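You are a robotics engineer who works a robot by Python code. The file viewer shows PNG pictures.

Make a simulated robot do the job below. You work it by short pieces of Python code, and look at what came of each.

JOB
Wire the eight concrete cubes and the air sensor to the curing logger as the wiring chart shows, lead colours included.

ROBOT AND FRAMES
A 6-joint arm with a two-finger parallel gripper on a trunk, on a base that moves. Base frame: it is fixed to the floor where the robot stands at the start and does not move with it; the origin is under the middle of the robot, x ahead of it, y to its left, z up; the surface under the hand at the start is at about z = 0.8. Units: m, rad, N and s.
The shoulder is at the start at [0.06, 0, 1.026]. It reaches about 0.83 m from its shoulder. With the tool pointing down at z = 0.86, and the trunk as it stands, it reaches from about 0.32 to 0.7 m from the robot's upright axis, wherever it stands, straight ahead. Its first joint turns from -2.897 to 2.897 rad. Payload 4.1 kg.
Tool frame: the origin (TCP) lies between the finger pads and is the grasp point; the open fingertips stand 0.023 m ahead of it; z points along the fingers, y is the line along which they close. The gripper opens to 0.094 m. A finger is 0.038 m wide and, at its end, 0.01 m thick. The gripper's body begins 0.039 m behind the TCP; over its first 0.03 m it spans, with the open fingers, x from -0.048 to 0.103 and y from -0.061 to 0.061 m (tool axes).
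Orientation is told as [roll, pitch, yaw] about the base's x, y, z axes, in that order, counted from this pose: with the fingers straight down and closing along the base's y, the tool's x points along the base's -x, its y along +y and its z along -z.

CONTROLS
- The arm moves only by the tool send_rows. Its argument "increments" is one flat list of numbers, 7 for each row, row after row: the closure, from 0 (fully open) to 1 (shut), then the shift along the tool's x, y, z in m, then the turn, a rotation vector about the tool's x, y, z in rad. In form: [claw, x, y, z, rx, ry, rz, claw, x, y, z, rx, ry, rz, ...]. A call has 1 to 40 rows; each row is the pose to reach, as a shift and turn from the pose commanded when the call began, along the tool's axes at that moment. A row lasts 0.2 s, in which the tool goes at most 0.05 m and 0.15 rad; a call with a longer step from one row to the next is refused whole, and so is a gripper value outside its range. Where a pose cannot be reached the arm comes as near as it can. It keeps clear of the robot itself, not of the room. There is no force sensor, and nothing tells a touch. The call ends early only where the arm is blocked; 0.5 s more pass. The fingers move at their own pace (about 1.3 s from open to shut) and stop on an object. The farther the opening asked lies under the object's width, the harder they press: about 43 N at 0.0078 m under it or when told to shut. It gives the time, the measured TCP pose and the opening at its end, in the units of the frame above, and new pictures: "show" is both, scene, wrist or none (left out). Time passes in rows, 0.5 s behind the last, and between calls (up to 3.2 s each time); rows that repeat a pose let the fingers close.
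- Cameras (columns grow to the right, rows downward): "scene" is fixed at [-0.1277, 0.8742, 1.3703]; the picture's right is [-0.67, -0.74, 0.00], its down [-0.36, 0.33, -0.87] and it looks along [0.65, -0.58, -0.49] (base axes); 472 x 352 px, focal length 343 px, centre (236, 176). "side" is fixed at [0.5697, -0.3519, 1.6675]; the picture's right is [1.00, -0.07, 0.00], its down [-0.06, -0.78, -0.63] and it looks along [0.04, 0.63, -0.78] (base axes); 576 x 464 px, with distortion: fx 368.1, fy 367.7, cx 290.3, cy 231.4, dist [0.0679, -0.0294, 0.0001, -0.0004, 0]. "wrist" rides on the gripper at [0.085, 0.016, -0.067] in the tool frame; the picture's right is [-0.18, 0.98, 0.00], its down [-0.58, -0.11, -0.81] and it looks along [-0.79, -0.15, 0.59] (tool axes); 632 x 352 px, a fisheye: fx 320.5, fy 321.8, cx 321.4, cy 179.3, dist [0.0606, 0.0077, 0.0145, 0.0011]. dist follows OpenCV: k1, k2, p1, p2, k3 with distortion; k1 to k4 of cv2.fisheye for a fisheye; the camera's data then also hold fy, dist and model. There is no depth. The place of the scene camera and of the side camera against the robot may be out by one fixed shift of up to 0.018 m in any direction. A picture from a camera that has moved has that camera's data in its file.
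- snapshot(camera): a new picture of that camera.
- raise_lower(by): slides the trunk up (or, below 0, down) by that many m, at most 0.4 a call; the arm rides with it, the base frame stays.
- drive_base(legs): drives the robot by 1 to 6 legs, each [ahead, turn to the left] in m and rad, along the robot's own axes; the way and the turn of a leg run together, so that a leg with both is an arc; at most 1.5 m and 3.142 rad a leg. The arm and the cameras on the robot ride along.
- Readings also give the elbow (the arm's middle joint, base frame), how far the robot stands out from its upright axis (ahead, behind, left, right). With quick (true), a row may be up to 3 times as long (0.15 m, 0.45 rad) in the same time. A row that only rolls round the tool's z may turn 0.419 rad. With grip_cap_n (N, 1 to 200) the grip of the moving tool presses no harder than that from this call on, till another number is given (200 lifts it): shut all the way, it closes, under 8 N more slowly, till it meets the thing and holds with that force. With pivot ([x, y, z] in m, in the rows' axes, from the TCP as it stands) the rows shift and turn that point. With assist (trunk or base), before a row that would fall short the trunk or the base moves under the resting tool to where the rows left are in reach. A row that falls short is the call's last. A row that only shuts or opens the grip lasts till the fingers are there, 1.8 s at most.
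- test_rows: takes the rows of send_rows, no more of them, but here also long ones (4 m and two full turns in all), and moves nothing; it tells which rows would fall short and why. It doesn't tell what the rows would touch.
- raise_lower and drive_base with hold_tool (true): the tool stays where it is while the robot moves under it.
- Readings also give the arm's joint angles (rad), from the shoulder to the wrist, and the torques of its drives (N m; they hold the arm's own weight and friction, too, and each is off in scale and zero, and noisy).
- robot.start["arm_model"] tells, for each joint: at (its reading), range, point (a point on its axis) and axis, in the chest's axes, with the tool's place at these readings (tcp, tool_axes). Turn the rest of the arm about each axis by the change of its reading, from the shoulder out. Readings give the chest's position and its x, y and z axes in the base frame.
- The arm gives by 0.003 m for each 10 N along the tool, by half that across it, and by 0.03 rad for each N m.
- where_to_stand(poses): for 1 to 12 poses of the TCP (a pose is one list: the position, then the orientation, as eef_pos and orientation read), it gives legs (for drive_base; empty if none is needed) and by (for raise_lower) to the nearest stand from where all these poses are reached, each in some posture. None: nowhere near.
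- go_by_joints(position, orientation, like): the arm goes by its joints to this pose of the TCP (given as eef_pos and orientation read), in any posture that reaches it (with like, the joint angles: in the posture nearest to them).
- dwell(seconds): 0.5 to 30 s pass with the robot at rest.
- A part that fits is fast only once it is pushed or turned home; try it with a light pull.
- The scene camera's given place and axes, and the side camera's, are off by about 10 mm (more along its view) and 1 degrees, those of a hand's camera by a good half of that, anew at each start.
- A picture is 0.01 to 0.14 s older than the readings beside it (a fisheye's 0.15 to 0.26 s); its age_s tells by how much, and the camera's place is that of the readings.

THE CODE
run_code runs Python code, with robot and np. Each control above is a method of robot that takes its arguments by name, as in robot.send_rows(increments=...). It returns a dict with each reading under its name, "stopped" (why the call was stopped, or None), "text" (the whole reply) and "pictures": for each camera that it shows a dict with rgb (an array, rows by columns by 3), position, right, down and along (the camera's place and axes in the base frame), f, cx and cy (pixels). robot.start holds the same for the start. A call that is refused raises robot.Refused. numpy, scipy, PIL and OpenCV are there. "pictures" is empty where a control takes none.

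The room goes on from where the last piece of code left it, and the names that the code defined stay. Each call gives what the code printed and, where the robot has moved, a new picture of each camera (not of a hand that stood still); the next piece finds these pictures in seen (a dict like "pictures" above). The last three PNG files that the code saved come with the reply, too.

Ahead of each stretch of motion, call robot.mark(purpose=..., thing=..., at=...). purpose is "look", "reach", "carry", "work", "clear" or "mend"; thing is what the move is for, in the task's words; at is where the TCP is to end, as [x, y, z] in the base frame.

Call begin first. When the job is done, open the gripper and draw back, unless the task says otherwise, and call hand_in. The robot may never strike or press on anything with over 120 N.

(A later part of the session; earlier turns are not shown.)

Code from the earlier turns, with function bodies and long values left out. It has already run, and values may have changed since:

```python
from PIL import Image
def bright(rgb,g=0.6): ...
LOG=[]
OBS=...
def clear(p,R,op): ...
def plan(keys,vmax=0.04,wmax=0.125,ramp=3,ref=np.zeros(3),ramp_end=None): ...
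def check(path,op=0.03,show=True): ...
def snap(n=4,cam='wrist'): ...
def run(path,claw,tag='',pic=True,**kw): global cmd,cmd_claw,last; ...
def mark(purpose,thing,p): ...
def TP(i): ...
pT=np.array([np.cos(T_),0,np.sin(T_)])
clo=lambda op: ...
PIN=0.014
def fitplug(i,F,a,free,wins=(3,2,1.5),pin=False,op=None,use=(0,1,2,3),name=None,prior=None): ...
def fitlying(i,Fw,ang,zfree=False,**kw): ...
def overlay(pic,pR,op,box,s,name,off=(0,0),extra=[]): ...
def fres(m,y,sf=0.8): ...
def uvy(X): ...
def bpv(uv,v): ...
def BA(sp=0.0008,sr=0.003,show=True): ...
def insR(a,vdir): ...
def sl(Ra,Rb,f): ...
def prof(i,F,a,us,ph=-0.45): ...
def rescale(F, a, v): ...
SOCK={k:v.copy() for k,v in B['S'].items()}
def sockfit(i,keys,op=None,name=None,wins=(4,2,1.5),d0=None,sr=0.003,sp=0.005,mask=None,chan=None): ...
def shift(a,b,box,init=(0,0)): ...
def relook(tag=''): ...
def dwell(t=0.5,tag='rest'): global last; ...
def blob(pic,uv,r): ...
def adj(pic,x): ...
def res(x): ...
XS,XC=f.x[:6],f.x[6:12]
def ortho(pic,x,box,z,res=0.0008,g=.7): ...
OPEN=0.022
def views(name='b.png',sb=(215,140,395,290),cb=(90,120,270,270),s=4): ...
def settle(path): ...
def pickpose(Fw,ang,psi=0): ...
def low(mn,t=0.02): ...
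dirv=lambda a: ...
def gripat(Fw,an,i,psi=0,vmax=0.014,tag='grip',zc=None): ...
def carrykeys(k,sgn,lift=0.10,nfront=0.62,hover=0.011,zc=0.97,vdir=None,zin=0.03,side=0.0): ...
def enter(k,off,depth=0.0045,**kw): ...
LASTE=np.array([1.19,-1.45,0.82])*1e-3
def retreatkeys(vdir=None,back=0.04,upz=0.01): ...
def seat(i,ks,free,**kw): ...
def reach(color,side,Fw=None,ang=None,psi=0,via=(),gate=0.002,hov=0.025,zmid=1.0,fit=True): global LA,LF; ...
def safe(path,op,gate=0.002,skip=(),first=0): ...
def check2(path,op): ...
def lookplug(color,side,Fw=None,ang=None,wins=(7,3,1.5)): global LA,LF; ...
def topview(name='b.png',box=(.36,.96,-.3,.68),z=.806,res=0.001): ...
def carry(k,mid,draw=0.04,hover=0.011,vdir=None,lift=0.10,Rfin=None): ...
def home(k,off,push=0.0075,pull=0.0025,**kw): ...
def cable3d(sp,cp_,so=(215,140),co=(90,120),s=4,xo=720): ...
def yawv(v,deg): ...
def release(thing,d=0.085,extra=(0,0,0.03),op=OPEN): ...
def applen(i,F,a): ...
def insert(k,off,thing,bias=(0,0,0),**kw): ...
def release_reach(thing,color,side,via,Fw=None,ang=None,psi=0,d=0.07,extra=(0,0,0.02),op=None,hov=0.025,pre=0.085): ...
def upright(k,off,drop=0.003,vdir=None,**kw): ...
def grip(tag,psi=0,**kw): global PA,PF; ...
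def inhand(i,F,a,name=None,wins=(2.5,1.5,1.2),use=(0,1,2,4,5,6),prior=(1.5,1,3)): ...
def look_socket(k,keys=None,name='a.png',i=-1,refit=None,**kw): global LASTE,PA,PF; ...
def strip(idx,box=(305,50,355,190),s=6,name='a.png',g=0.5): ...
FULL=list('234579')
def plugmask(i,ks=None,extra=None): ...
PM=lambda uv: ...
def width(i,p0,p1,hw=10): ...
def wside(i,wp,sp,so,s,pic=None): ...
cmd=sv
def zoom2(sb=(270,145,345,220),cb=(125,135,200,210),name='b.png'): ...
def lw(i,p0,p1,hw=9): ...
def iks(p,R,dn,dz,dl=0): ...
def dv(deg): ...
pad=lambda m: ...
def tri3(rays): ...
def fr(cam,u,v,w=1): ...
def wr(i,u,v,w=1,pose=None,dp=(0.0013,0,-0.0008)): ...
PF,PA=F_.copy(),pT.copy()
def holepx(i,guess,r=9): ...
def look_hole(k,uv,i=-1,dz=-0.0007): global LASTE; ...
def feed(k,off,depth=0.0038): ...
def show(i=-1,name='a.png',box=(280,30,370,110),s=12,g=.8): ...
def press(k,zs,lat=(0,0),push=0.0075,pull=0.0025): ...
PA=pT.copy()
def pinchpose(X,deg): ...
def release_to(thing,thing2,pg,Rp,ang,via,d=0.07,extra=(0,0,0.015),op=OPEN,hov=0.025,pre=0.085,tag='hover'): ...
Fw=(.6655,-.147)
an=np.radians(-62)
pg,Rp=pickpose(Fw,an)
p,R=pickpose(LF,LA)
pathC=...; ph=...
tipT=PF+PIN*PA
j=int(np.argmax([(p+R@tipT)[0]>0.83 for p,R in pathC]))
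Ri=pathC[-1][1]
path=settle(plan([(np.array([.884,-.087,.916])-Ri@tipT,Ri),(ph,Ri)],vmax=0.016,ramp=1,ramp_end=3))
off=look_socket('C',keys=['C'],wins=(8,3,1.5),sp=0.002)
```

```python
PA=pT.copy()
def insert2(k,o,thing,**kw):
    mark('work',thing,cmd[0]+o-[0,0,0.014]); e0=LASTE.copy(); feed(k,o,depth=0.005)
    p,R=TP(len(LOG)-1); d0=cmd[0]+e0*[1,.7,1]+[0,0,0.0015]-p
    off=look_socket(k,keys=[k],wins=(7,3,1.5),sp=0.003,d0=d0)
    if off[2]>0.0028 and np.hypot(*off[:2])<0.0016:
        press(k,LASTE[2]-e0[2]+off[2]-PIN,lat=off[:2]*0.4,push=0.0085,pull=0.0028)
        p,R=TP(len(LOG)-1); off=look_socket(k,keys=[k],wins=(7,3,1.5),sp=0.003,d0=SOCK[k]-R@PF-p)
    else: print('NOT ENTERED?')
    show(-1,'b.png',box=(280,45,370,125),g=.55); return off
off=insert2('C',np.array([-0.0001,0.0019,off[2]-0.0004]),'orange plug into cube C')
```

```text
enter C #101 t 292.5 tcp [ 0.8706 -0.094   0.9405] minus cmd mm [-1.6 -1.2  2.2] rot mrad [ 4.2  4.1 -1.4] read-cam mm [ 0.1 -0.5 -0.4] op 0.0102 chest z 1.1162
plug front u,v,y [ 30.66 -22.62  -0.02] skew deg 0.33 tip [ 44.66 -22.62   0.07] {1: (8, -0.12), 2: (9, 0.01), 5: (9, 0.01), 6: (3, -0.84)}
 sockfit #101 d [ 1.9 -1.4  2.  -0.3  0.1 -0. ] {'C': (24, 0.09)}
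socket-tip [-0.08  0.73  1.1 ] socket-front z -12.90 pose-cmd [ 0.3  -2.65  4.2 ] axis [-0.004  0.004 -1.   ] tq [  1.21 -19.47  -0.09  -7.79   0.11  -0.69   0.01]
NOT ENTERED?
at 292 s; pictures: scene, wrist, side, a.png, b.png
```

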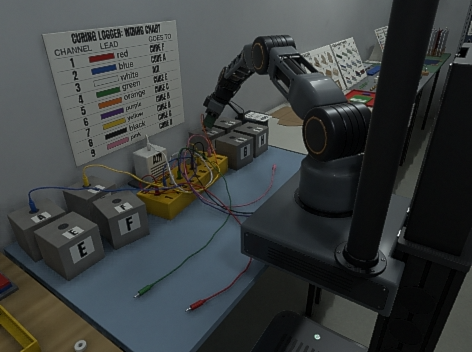

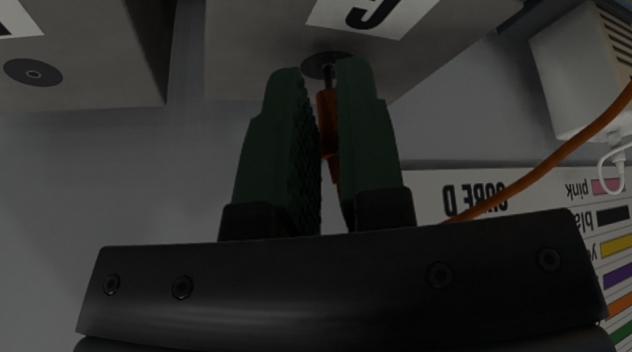

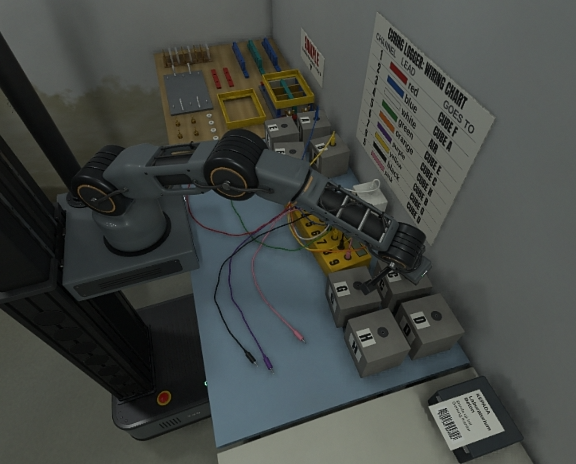

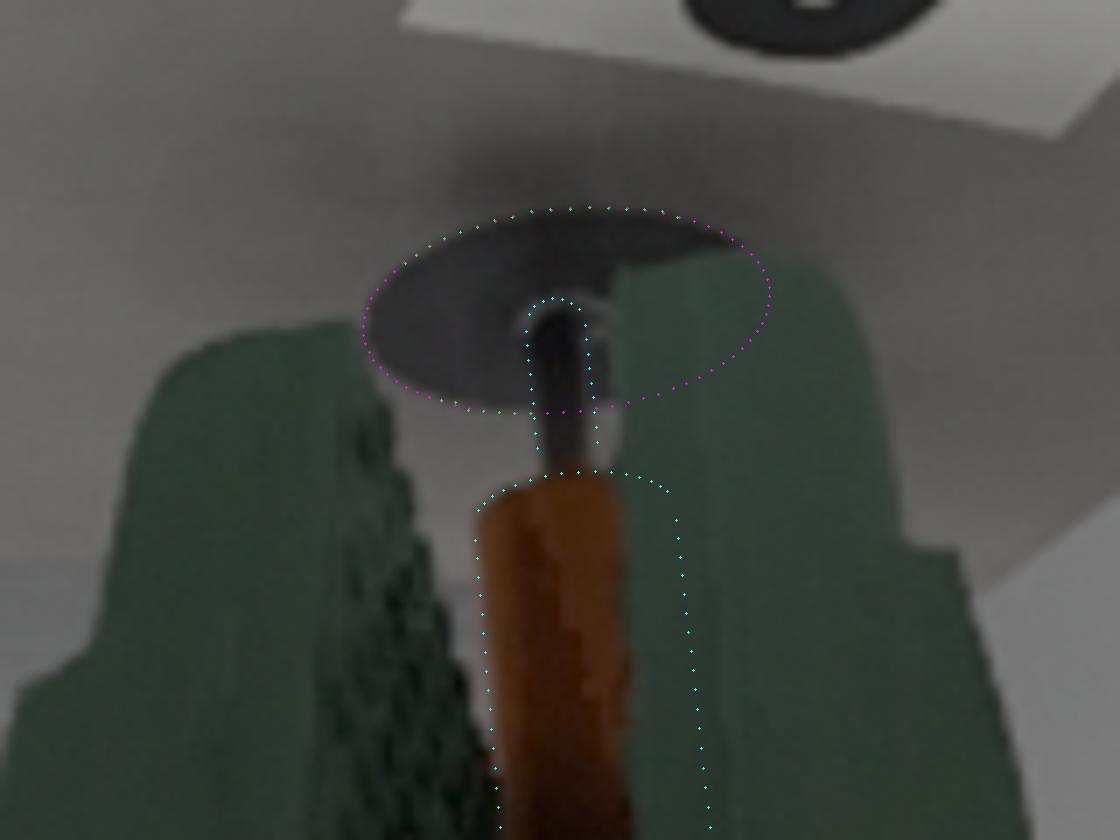

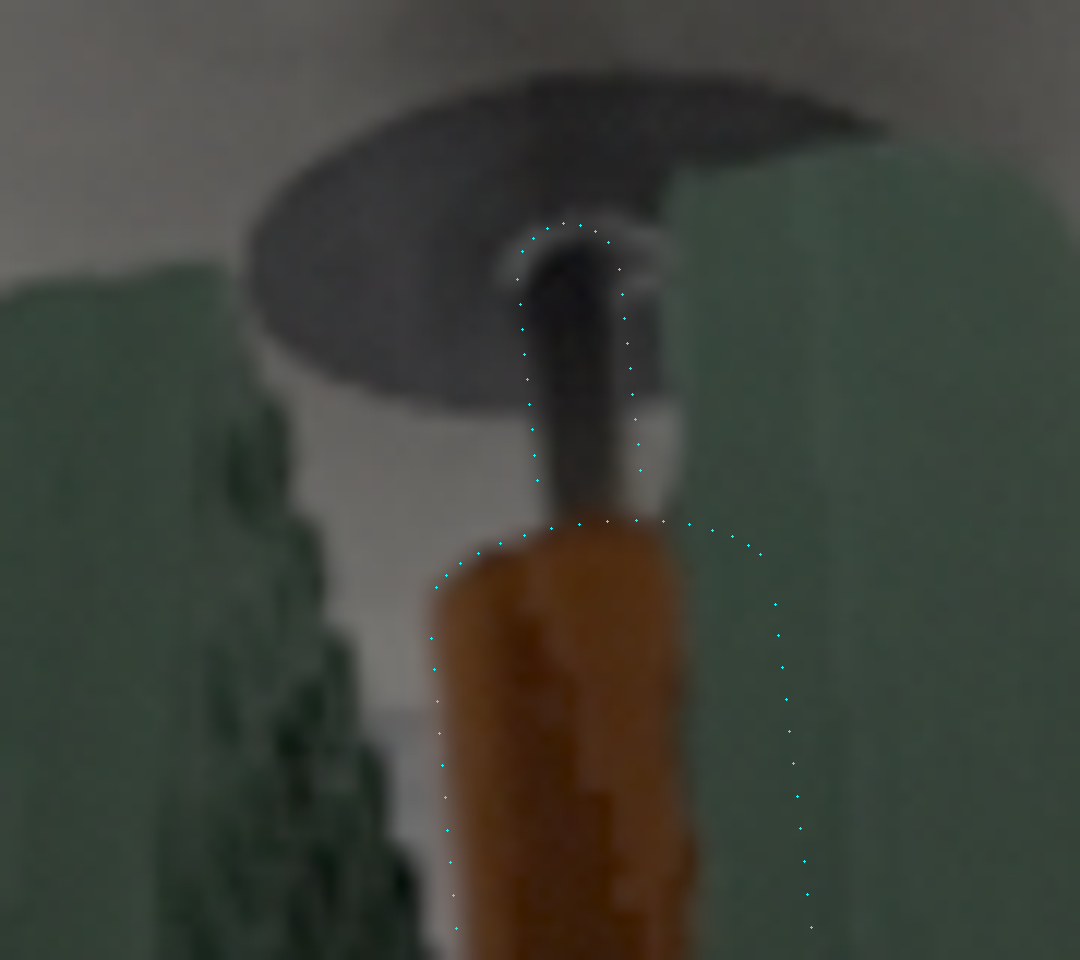

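```python
def refeed(k,lat,e0z=0.0,dz=0.0015):
    t0=cmd[0].copy(); R_=cmd[1]; lat=np.array([lat[0],lat[1],0]); e=LASTE.copy()
    run([(t0+lat,R_),(t0+lat+[0,0,-dz*.6],R_),(t0+lat+[0,0,-dz],R_),(t0+lat+[0,0,-dz],R_)],1.0,'enter '+k)
    p,R=TP(len(LOG)-1); off=look_socket(k,keys=[k],wins=(7,3,1.5),sp=0.003,d0=cmd[0]+[e[0],e[1],0.002]-p)
    if off[2]>0.0028 and np.hypot(*off[:2])<0.0016:
        press(k,LASTE[2]-e0z+off[2]-PIN,lat=off[:2]*0.4,push=0.0085,pull=0.0028)
        p,R=TP(len(LOG)-1); off=look_socket(k,keys=[k],wins=(7,3,1.5),sp=0.003,d0=SOCK[k]-R@PF-p)
    else: print('NOT ENTERED?')
    show(-1,'b.png',box=(280,45,370,125),g=.55); return off
off=refeed('C',(-0.0001,0.0009))
```

```text
enter C #102 t 293.5 tcp [ 0.8697 -0.0933  0.9397] minus cmd mm [-2.4 -1.4  2.9] rot mrad [ 1.9  1.5 -1.4] read-cam mm [ 0.4 -1.2  1.6] op 0.0102 chest z 1.1162
plug front u,v,y [ 30.65 -22.62  -0.02] skew deg -0.22 tip [ 44.65 -22.62  -0.07] {1: (8, -0.04), 2: (9, -0.07), 5: (6, -0.01)}
 sockfit #102 d [ 2.5 -1.3 -0.6  0.   0.3 -0. ] {'C': (17, 0.14)}
socket-tip [ 0.13 -0.    4.54] socket-front z -9.46 pose-cmd [ 0.07 -2.73  2.23] axis [-0.002  0.002 -1.   ] tq [  0.89 -18.62  -0.07  -6.51   0.12  -0.52  -0.03]
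home+pull C #103 t 295.5 tcp [ 0.8705 -0.0941  0.9317] minus cmd mm [-1.6 -2.2 -0.7] rot mrad [-1.7  6.6 -0.5] read-cam mm [-1.   0.4 -0.9] op 0.0102 chest z 1.1159
plug front u,v,y [ 30.5  -22.62  -0.52] skew deg -4.33 tip [ 44.46 -22.62  -1.58] {1: (8, 0.11), 2: (8, 0.05)}
 sockfit #103 d [-0.1 -1.  -0.7 -0.   0.1 -0. ] {'C': (8, 0.16)}
socket-tip [ 2.08  0.68 12.81] socket-front z -1.19 pose-cmd [-1.7  -3.26 -1.48] axis [-0.007 -0.002 -1.   ] tq [  0.6  -23.57  -0.04  -8.73   0.76  -0.37  -0.08]
at 296 s; pictures: scene, wrist, side, a.png, b.png
```

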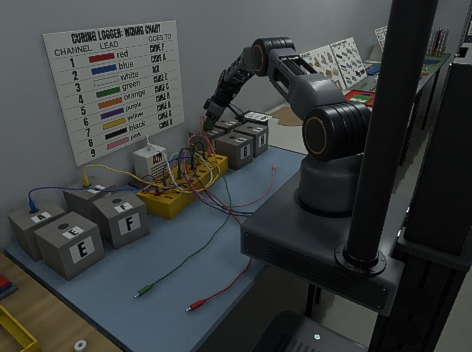

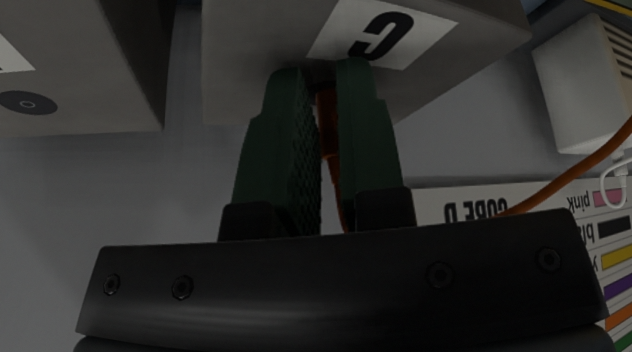

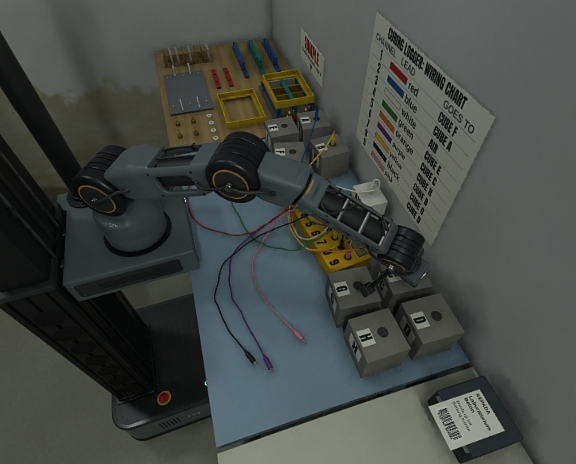

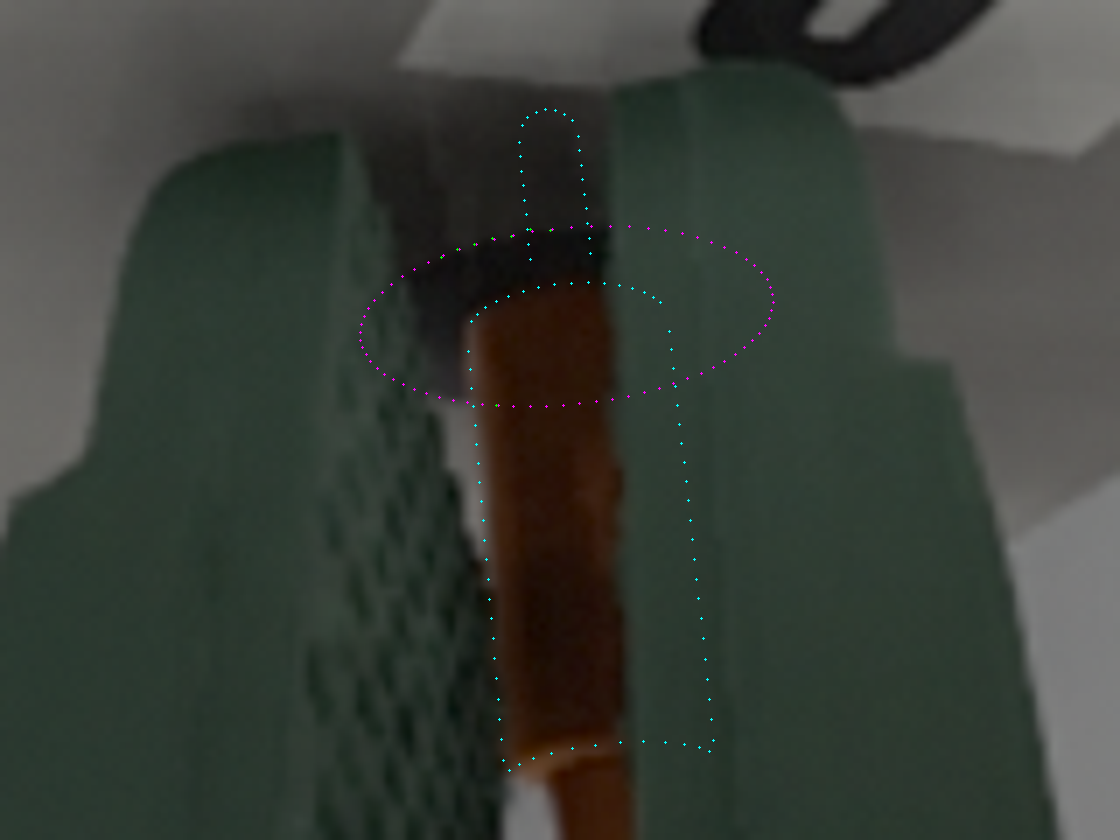

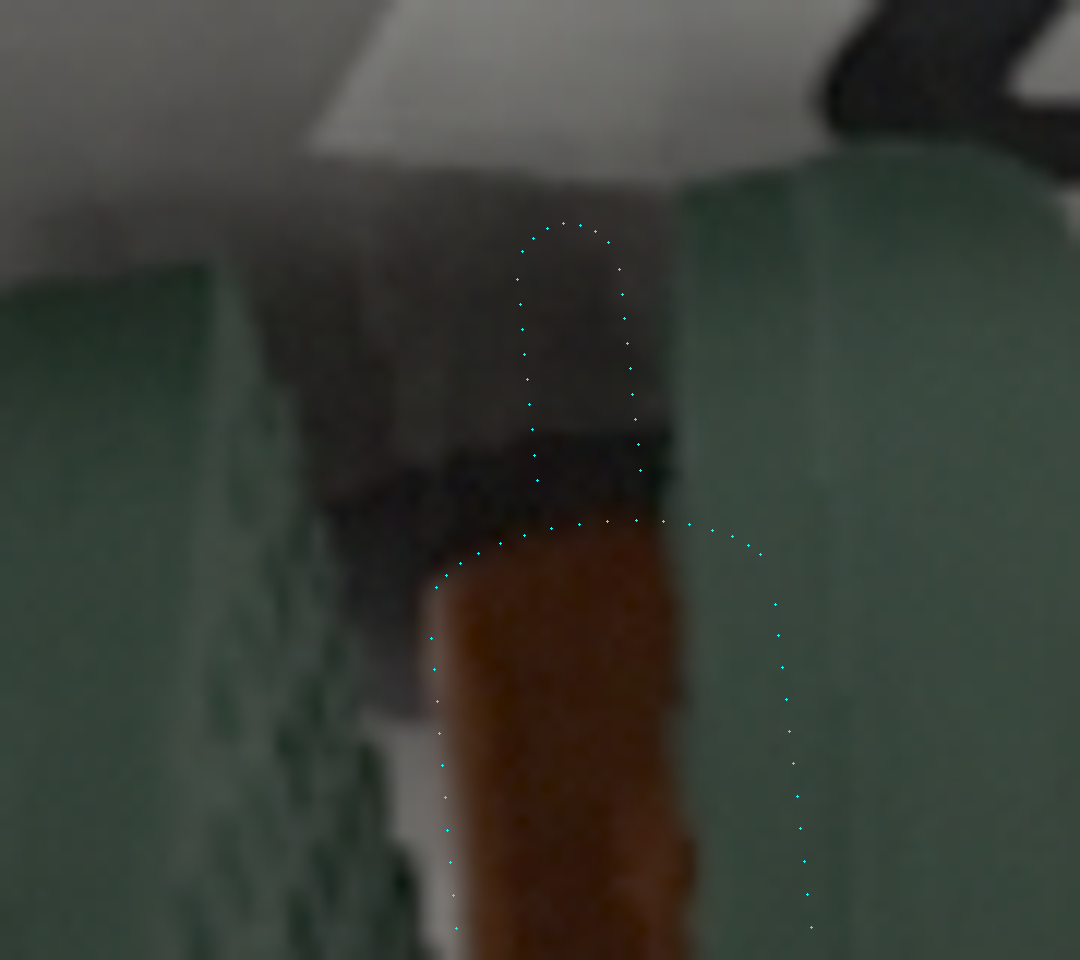

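```python
FULL.append('C')
a=snap(8,'side'); Image.fromarray(ortho(a,XS,(.40,.72,-.24,.26),.806,0.0005)).save('b.png')
```

```text
at 296 s; pictures: b.png
```

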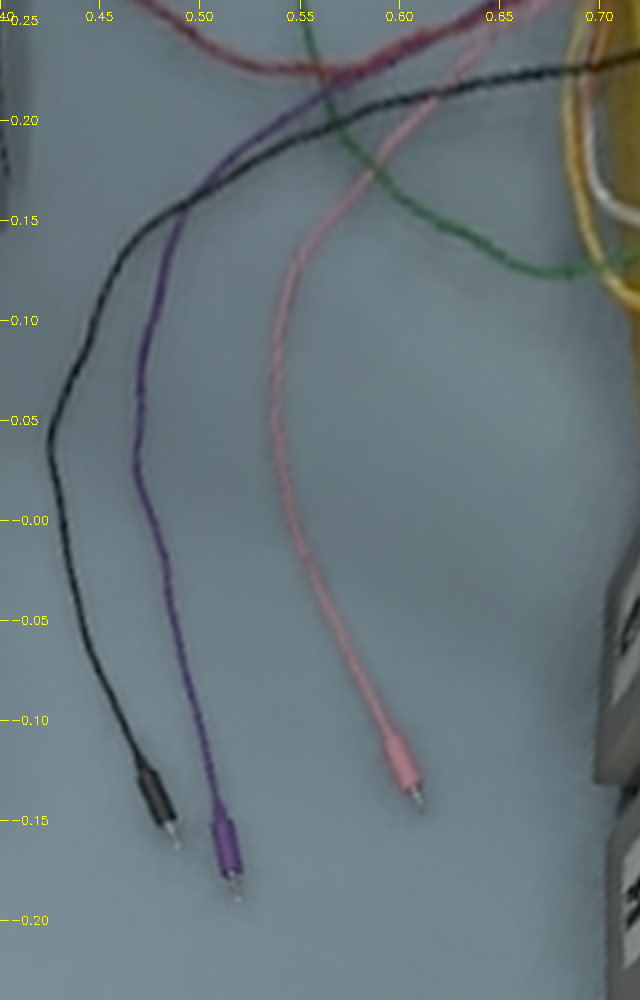

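```python
Fw=(.607,-.1345); an=np.radians(-66); pg,Rp=pickpose(Fw,an)
release_to('orange plug in cube C','pink lead, free plug',pg,Rp,an,via=[((.73,-.12,1.025),.36),((.63,-.105,.985),.78)],extra=(0,0,0.01),tag='hover pink R')
OBS['pC']=(SOCK['C'][0],SOCK['C'][1],.0057,.0057,.899+.035,0)
lookplug('pink','R',Fw,an,wins=(6,3,1.5)); a,b=views(sb=(240,160,440,330),cb=(110,100,310,270))
```

```text
23 {}
25 rows; ik err 0.0000 max dq [0.01 0.14 0.1  0.34 0.19 0.25] q5 min 0.41 q end [ 0.6   0.93  2.27 -2.59  1.15  0.03] {'fing-C': 0.0028}
hover pink R #104 t 301.8 tcp [ 0.5914 -0.105   0.8557] minus cmd mm [-2.6  0.2  1.1] rot mrad [ 2.6  2.  -1.8] read-cam mm [ 0.3 -1.6  0.6] op 0.022 chest z 1.1162
plug [ 0.6058 -0.1318  0.806 ] -66.0 [[ 30.5 -49.6  -2.4]] {0: (22, -0.04), 1: (22, 0.14), 2: (16, 0.0)}
at 302 s; pictures: scene, wrist, side, a.png, b.png
```

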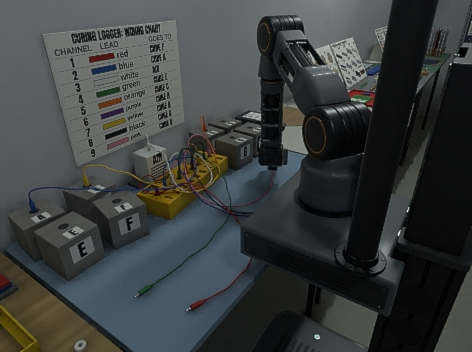

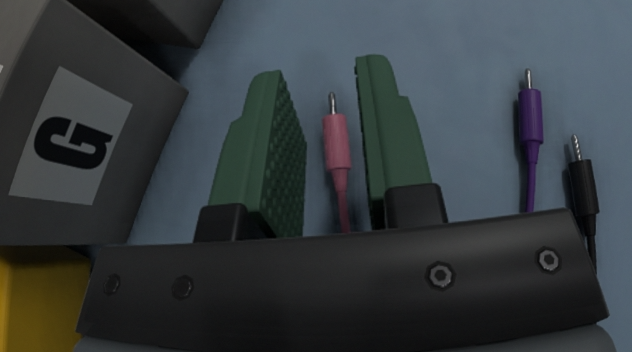

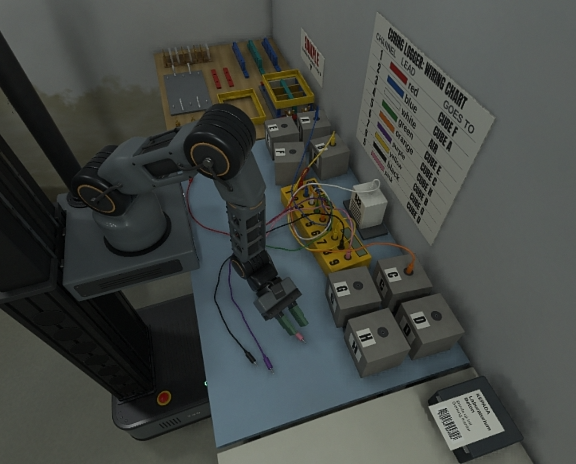

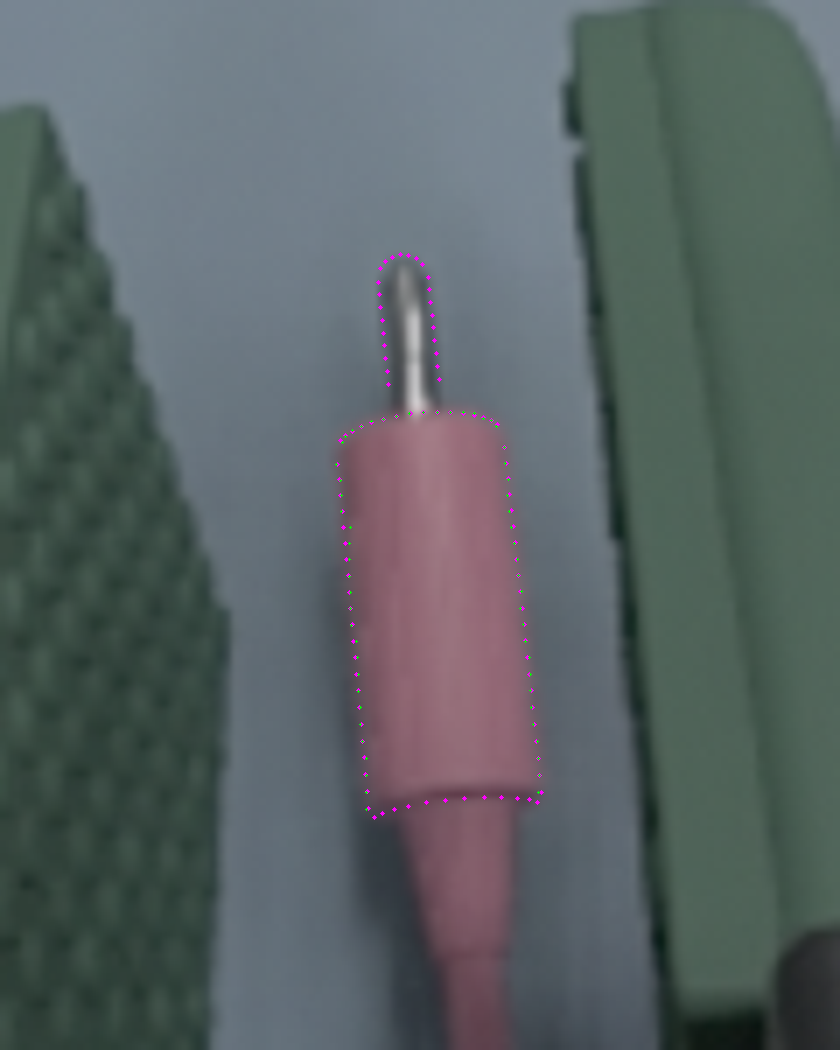

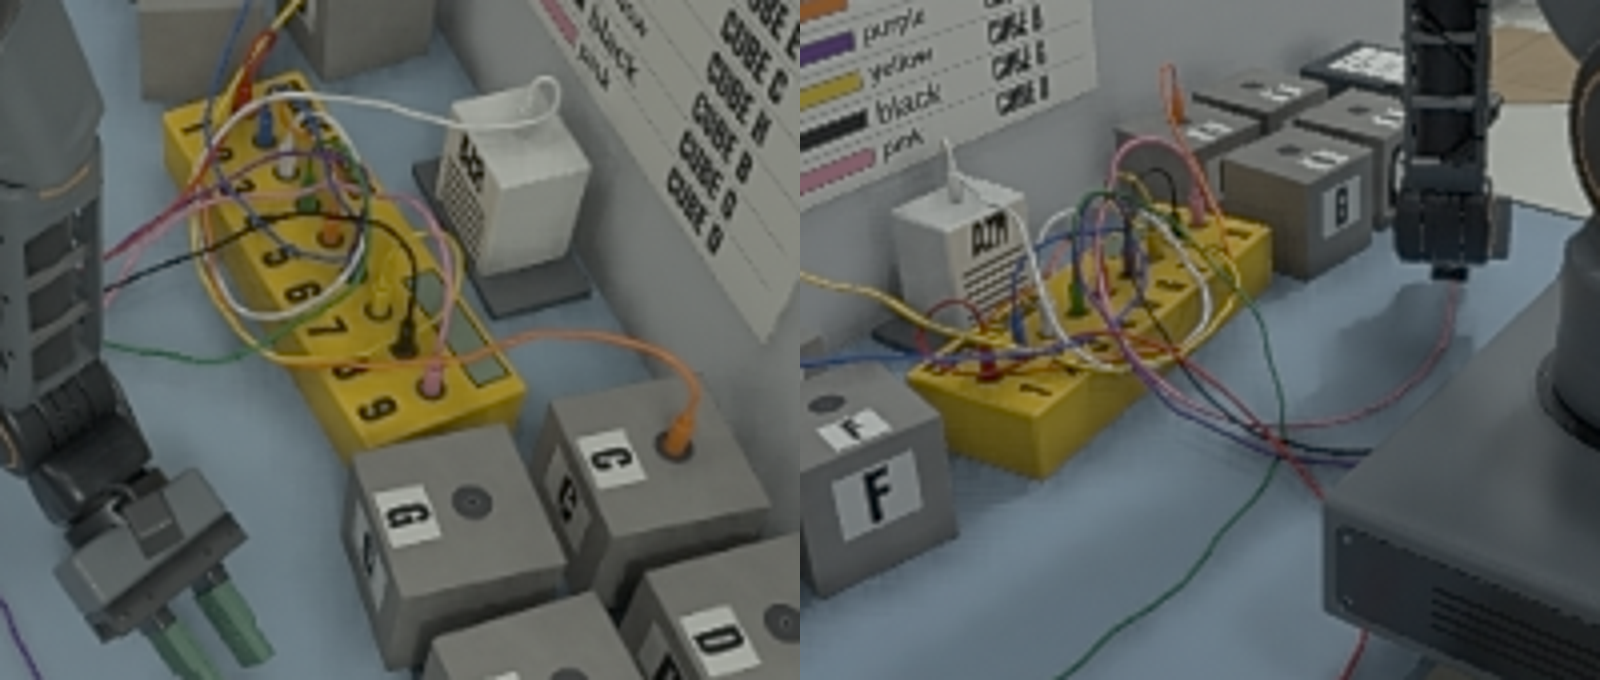

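```python
LF=LF-0.0008*dirv(LA); grip('grip pink R')
path,ph=carry('D',[((.665,-.17,.95),.5),((.76,-.19,.95),.9),((.85,-.203,.93),1),((.886,-.2065,.915),1)],draw=0.015,hover=0.009,vdir=-dv(-8),lift=0.10)
safe(path,0.011,first=1); check(path,0.011)
mark('carry','pink lead, plug to cube D',ph-[0,0,.023]); run(path,1.0,'hover D'); off=look_socket('D',keys=['D'],wins=(9,3,1.5),sp=0.002,d0=(0.0005,-0.001,0)); a,b=views(sb=(220,160,460,380),cb=(110,100,310,320),s=3.5) if False else views(sb=(230,160,450,360),cb=(110,100,310,300))
```

```text
grip pink R #105 t 303.8 tcp [ 0.5928 -0.1006  0.8287] minus cmd mm [-2.3  1.6  0.9] rot mrad [ 3.9  1.7 -3.1] read-cam mm [-0.8 -2.2  1.1] op 0.0095 chest z 1.1162
tq [  0.64 -14.47  -0.11  -1.24   0.07   0.89  -0.02] before [  0.92 -13.96  -0.06  -1.78  -0.06   0.82  -0.05]
v -23.0
plug front u,v,y [ 32.64 -23.03   0.67] skew deg 6.19 tip [ 46.56 -23.03   2.19] {1: (8, -0.17), 2: (8, -0.03), 5: (9, 0.09), 6: (1, 0.4)}
[[0.616, -0.148, 0.816], [0.614, -0.154, 0.888], [0.621, -0.157, 0.925], [0.649, -0.166, 0.947], [0.678, -0.173, 0.949], [0.707, -0.179, 0.949], [0.752, -0.188, 0.95], [0.842, -0.202, 0.932], [0.89, -0.207, 0.912]]
26 {}
27 rows; ik err 0.0000 max dq [0.02 0.14 0.16 0.26 0.12 0.16] q5 min 0.39 q end [ 0.68  1.24  0.66  0.3   0.85 -0.67] {'fing-D': 0.025, 'fing-table': 0.0107, 'body-table': 0.0205}
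hover D #106 t 309.4 tcp [ 0.8678 -0.205   0.9549] minus cmd mm [-3.5 -1.5  0.3] rot mrad [-6.2  1.5 -2.6] read-cam mm [-0.6 -0.8  0.8] op 0.01 chest z 1.1162
plug front u,v,y [ 32.8  -23.03   0.29] skew deg 0.33 tip [ 46.8  -23.03   0.37] {1: (11, 0.05), 2: (9, 0.11), 5: (9, -0.03), 6: (6, -0.35)}
 sockfit #106 d [ 1.5 -0.7  0.4 -0.1 -0.1 -0. ] {'D': (61, 0.1)}
socket-tip [ 2.01  2.21 -9.52] socket-front z -23.52 pose-cmd [-1.99 -2.22  0.7 ] axis [-0.001 -0.001 -1.   ] tq [  0.81 -22.59  -0.12  -8.06   0.31  -0.61  -0.05]
at 309 s; pictures: scene, wrist, side, a.png, b.png
```

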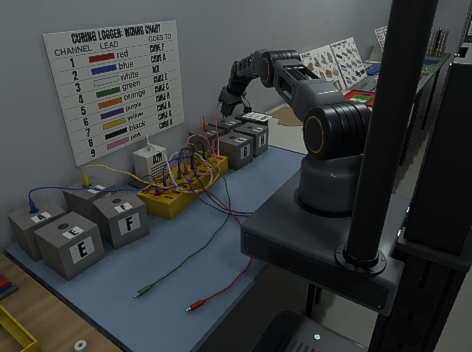

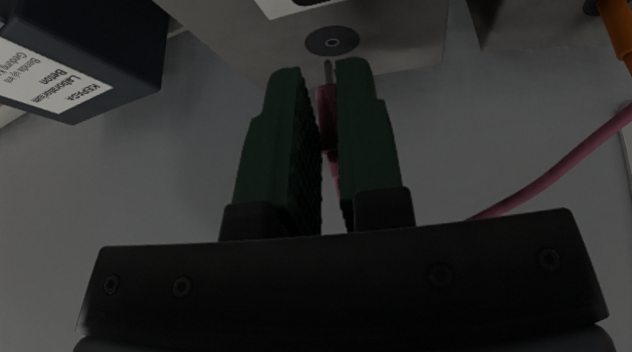

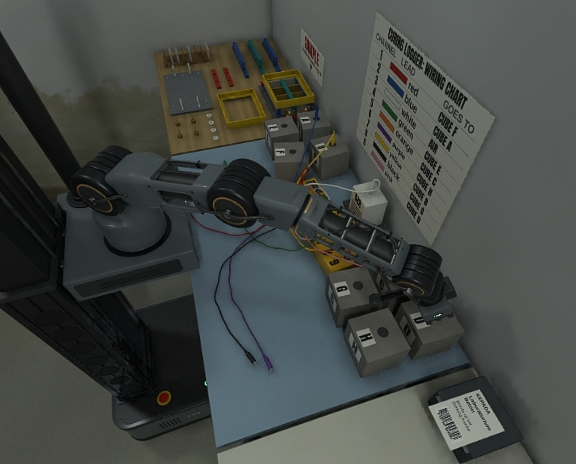

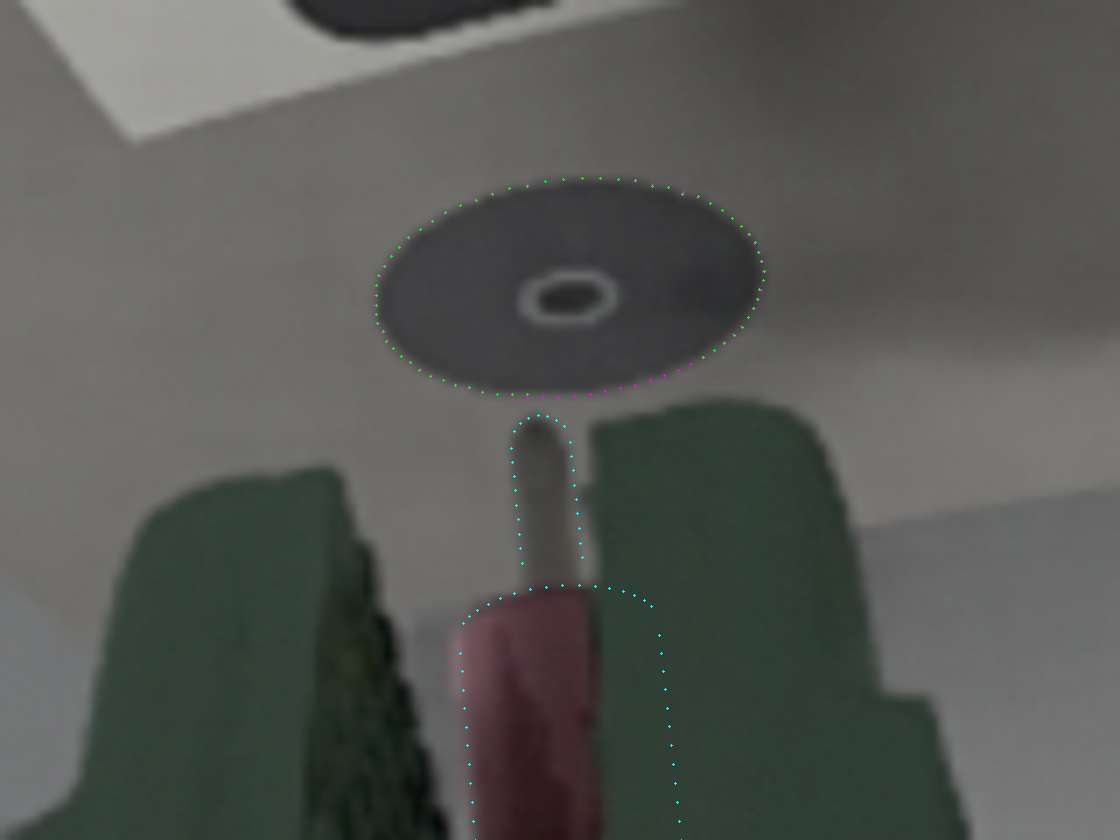

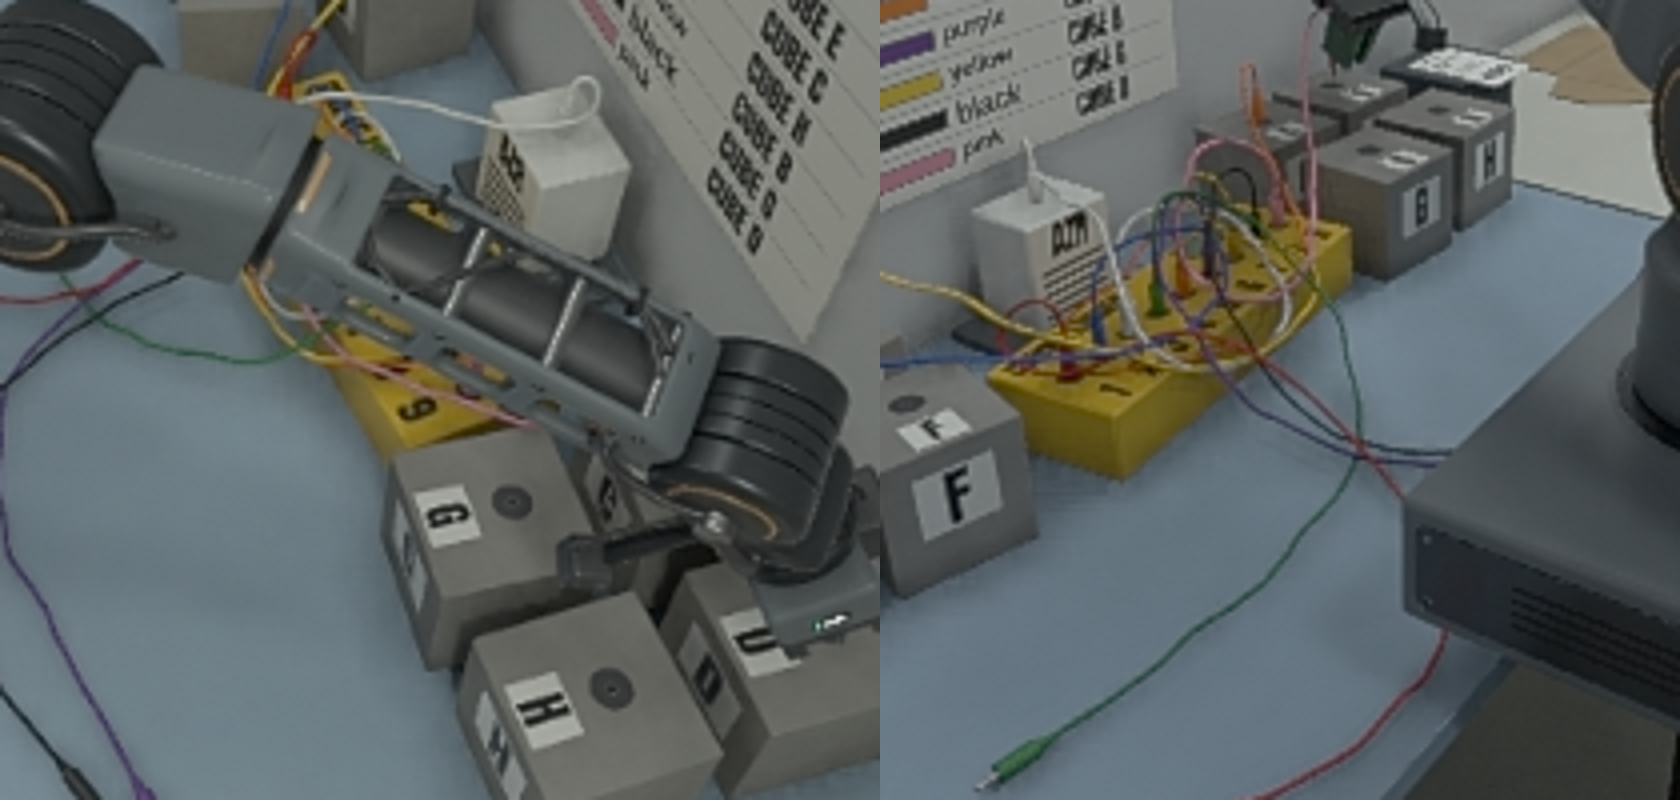

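```python
PA=pT.copy()
def lineup(k,off,thing,h=0.003):
    mark('work',thing,cmd[0]+off-[0,0,0.014]); t0=cmd[0].copy(); R_=cmd[1]; e=LASTE.copy(); d=np.array([off[0],off[1],off[2]+h])
    run([(t0+d*[.7,.7,.45],R_),(t0+d,R_),(t0+d,R_)],1.0,'lineup '+k); p,R=TP(len(LOG)-1)
    return look_socket(k,keys=[k],wins=(6,3,1.5),sp=0.003,d0=cmd[0]+e-p,refit=False)
off=lineup('D',off,'pink plug into cube D')
if np.hypot(*off[:2])<0.0016 and -0.005<off[2]<-0.001: off=insert2('D',off*[.8,.8,1]-[0,0,.0004],'pink plug into cube D')
```

```text
lineup D #107 t 310.1 tcp [ 0.8705 -0.204   0.9485] minus cmd mm [-2.8 -2.7  0.4] rot mrad [-5.3  1.6 -1.3] read-cam mm [-0.6 -1.   0.8] op 0.01 chest z 1.1162
plug front u,v,y [ 32.82 -23.03   0.31] skew deg 0.35 tip [ 46.81 -23.03   0.4 ] {1: (9, 0.25), 2: (9, 0.2), 5: (9, -0.06), 6: (6, -0.52)}
 sockfit #107 d [ 1.4 -0.7  2.2 -1.6 -0.2 -0. ] {'D': (55, 0.09)}
socket-tip [-0.59  1.3  -4.92] socket-front z -18.92 pose-cmd [-1.39 -3.45  2.62] axis [-0.001 -0.007 -1.   ] tq [  0.46 -22.41  -0.02  -8.15   0.33  -0.59  -0.07]
enter D #108 t 311.3 tcp [ 0.8704 -0.202   0.9394] minus cmd mm [-2.4 -1.8  1.6] rot mrad [-1.6 -0.5 -1.1] read-cam mm [-1.6 -0.9  1.3] op 0.0101 chest z 1.1161
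plug front u,v,y [ 33.03 -23.03   0.38] skew deg 0.69 tip [ 47.03 -23.03   0.55] {1: (12, 0.04), 2: (8, -0.01), 5: (7, 0.03)}
 sockfit #108 d [ 0.8 -1.6  3.2  0.2  0.  -0. ] {'D': (23, 0.11)}
socket-tip [ 0.06 -0.12  3.15] socket-front z -10.85 pose-cmd [-1.65 -3.33  4.85] axis [ 0.    -0.001 -1.   ] tq [  0.19 -19.96  -0.16  -7.65   0.33  -0.51  -0.03]
home+pull D #109 t 313.2 tcp [ 0.8688 -0.2021  0.9335] minus cmd mm [-4.1 -1.8  1.5] rot mrad [-3.3 -3.6 -2.7] read-cam mm [ 1.1  0.4 -0.4] op 0.0101 chest z 1.1159
plug front u,v,y [ 32.84 -23.03   0.11] skew deg -0.29 tip [ 46.83 -23.03   0.04] {1: (10, -0.01), 2: (9, -0.0)}
 sockfit #109 d [ 2.7 -1.1 -0.9  0.4  0.4 -0. ] {'D': (8, 0.1)}
socket-tip [-0.4  -0.38 13.11] socket-front z -0.89 pose-cmd [-1.34 -2.92  0.64] axis [ 0.003 -0.003 -1.   ] tq [ -0.21 -21.36  -0.2   -7.9    0.21  -0.04   0.04]
at 313 s; pictures: scene, wrist, side, a.png, b.png
```

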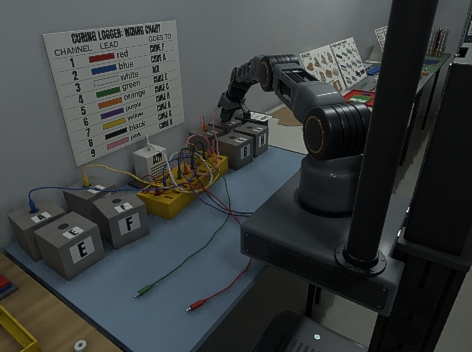

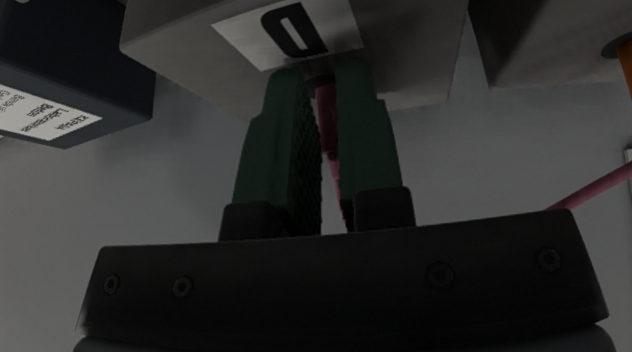

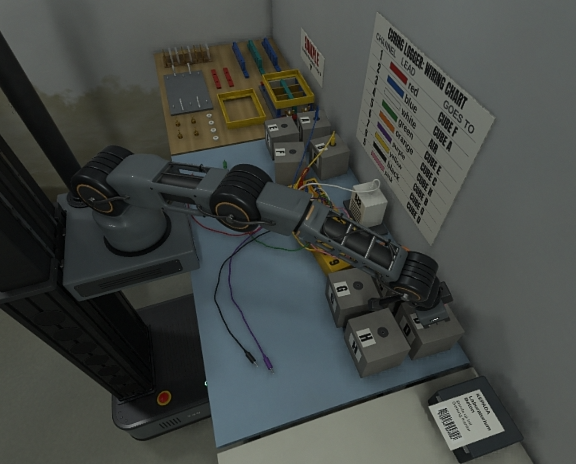

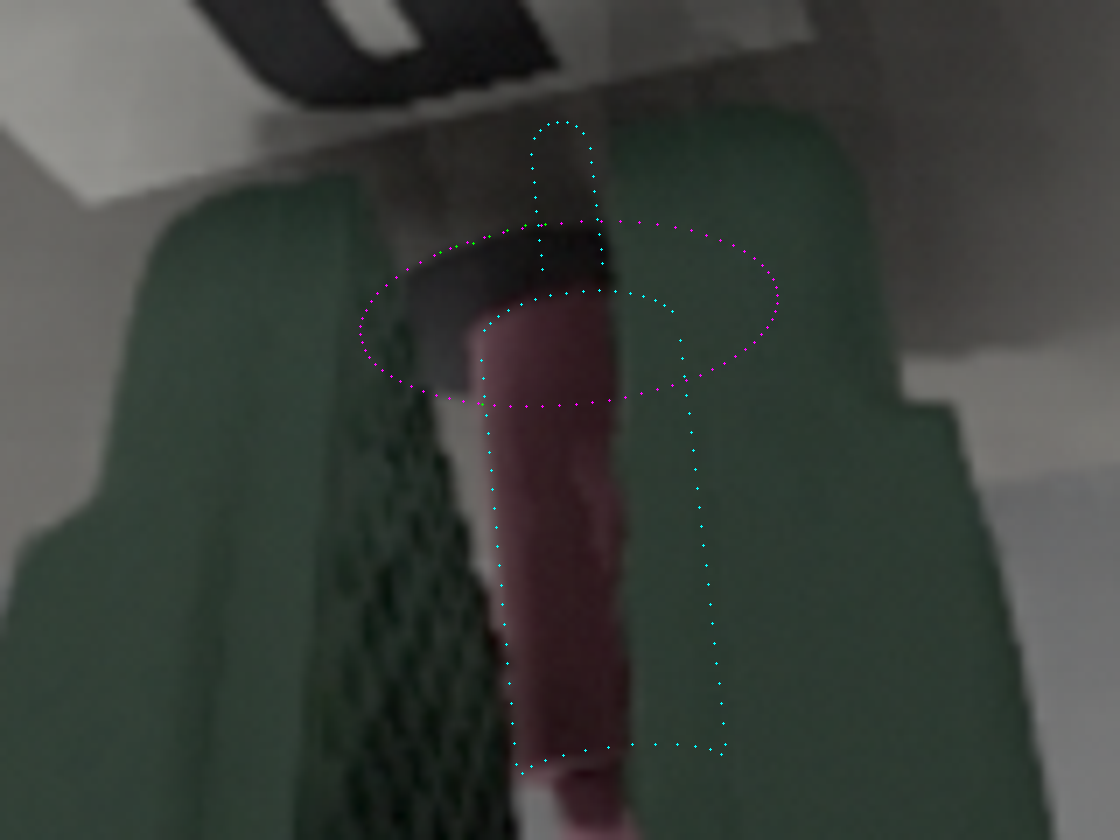

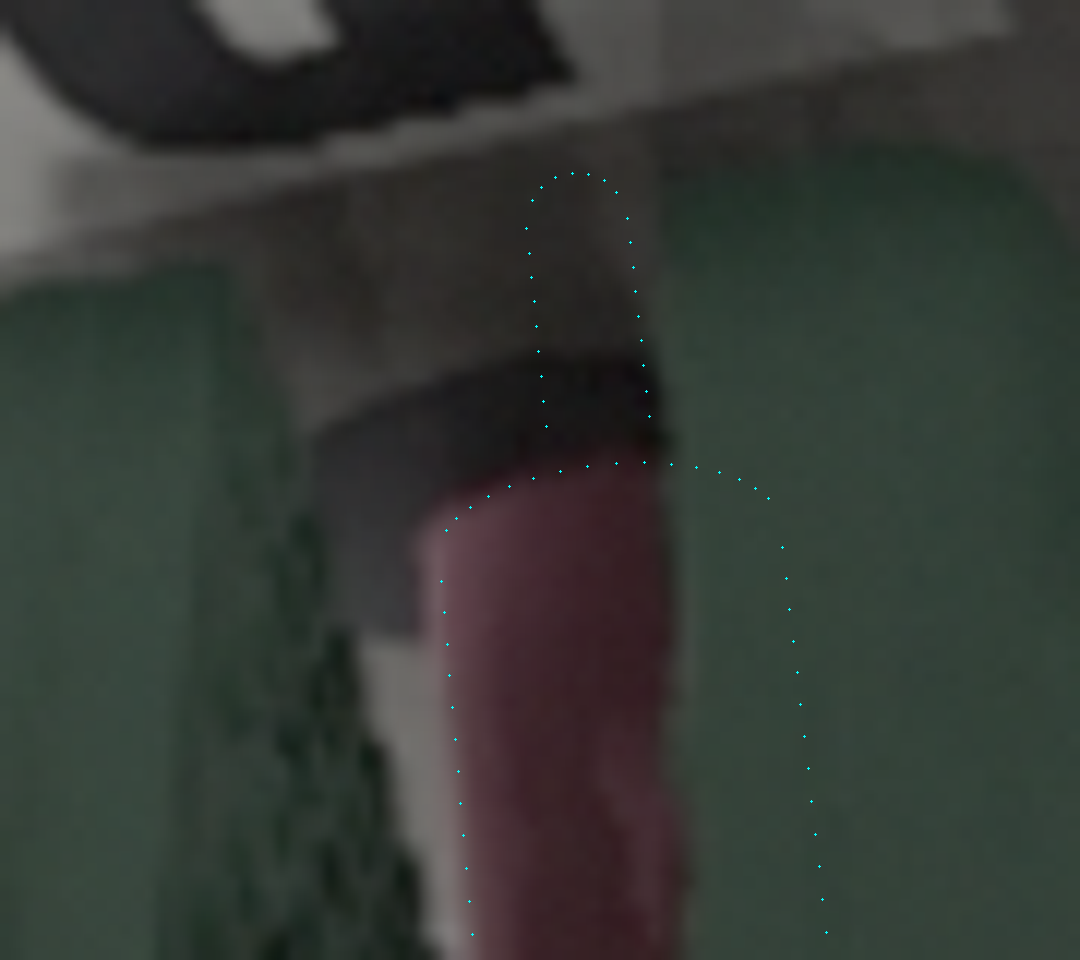

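```python
press('D',0.0,lat=(-0.0002,-0.0002),push=0.012,pull=0.0035)
p,R=TP(len(LOG)-1); off=look_socket('D',keys=['D'],wins=(7,3,1.5),sp=0.003,d0=SOCK['D']-R@PF-p)
ims=[np.array(Image.fromarray(bright(np.clip(LOG[i]['pic']['rgb'],0,255),.5)).crop((300,62,345,102)).resize((540,480),Image.BICUBIC)) for i in (86,93,103,109,len(LOG)-1,65)]
Image.fromarray(np.vstack([np.hstack(ims[:3]),np.hstack(ims[3:])])).save('b.png')
```

```text
home+pull D #110 t 315.1 tcp [ 0.8714 -0.2031  0.9329] minus cmd mm [-1.3 -2.6 -2.6] rot mrad [-2.9  3.1 -3.2] read-cam mm [-1.7  1.5  0.3] op 0.0101 chest z 1.1166
plug front u,v,y [ 32.71 -23.03   0.28] skew deg 0.49 tip [ 46.71 -23.03   0.4 ] {1: (8, 0.02), 2: (9, 0.02)}
 sockfit #110 d [ 0.9 -0.8 -0.8  0.2  0.3 -0. ] {'D': (10, 0.15)}
socket-tip [-0.88  0.39 13.75] socket-front z -0.25 pose-cmd [-0.36 -3.49 -3.34] axis [-0.003 -0.003 -1.   ] tq [ -1.56 -24.01  -0.05  -9.4    0.64  -0.14   0.01]
at 315 s; pictures: scene, wrist, side, a.png, b.png
```

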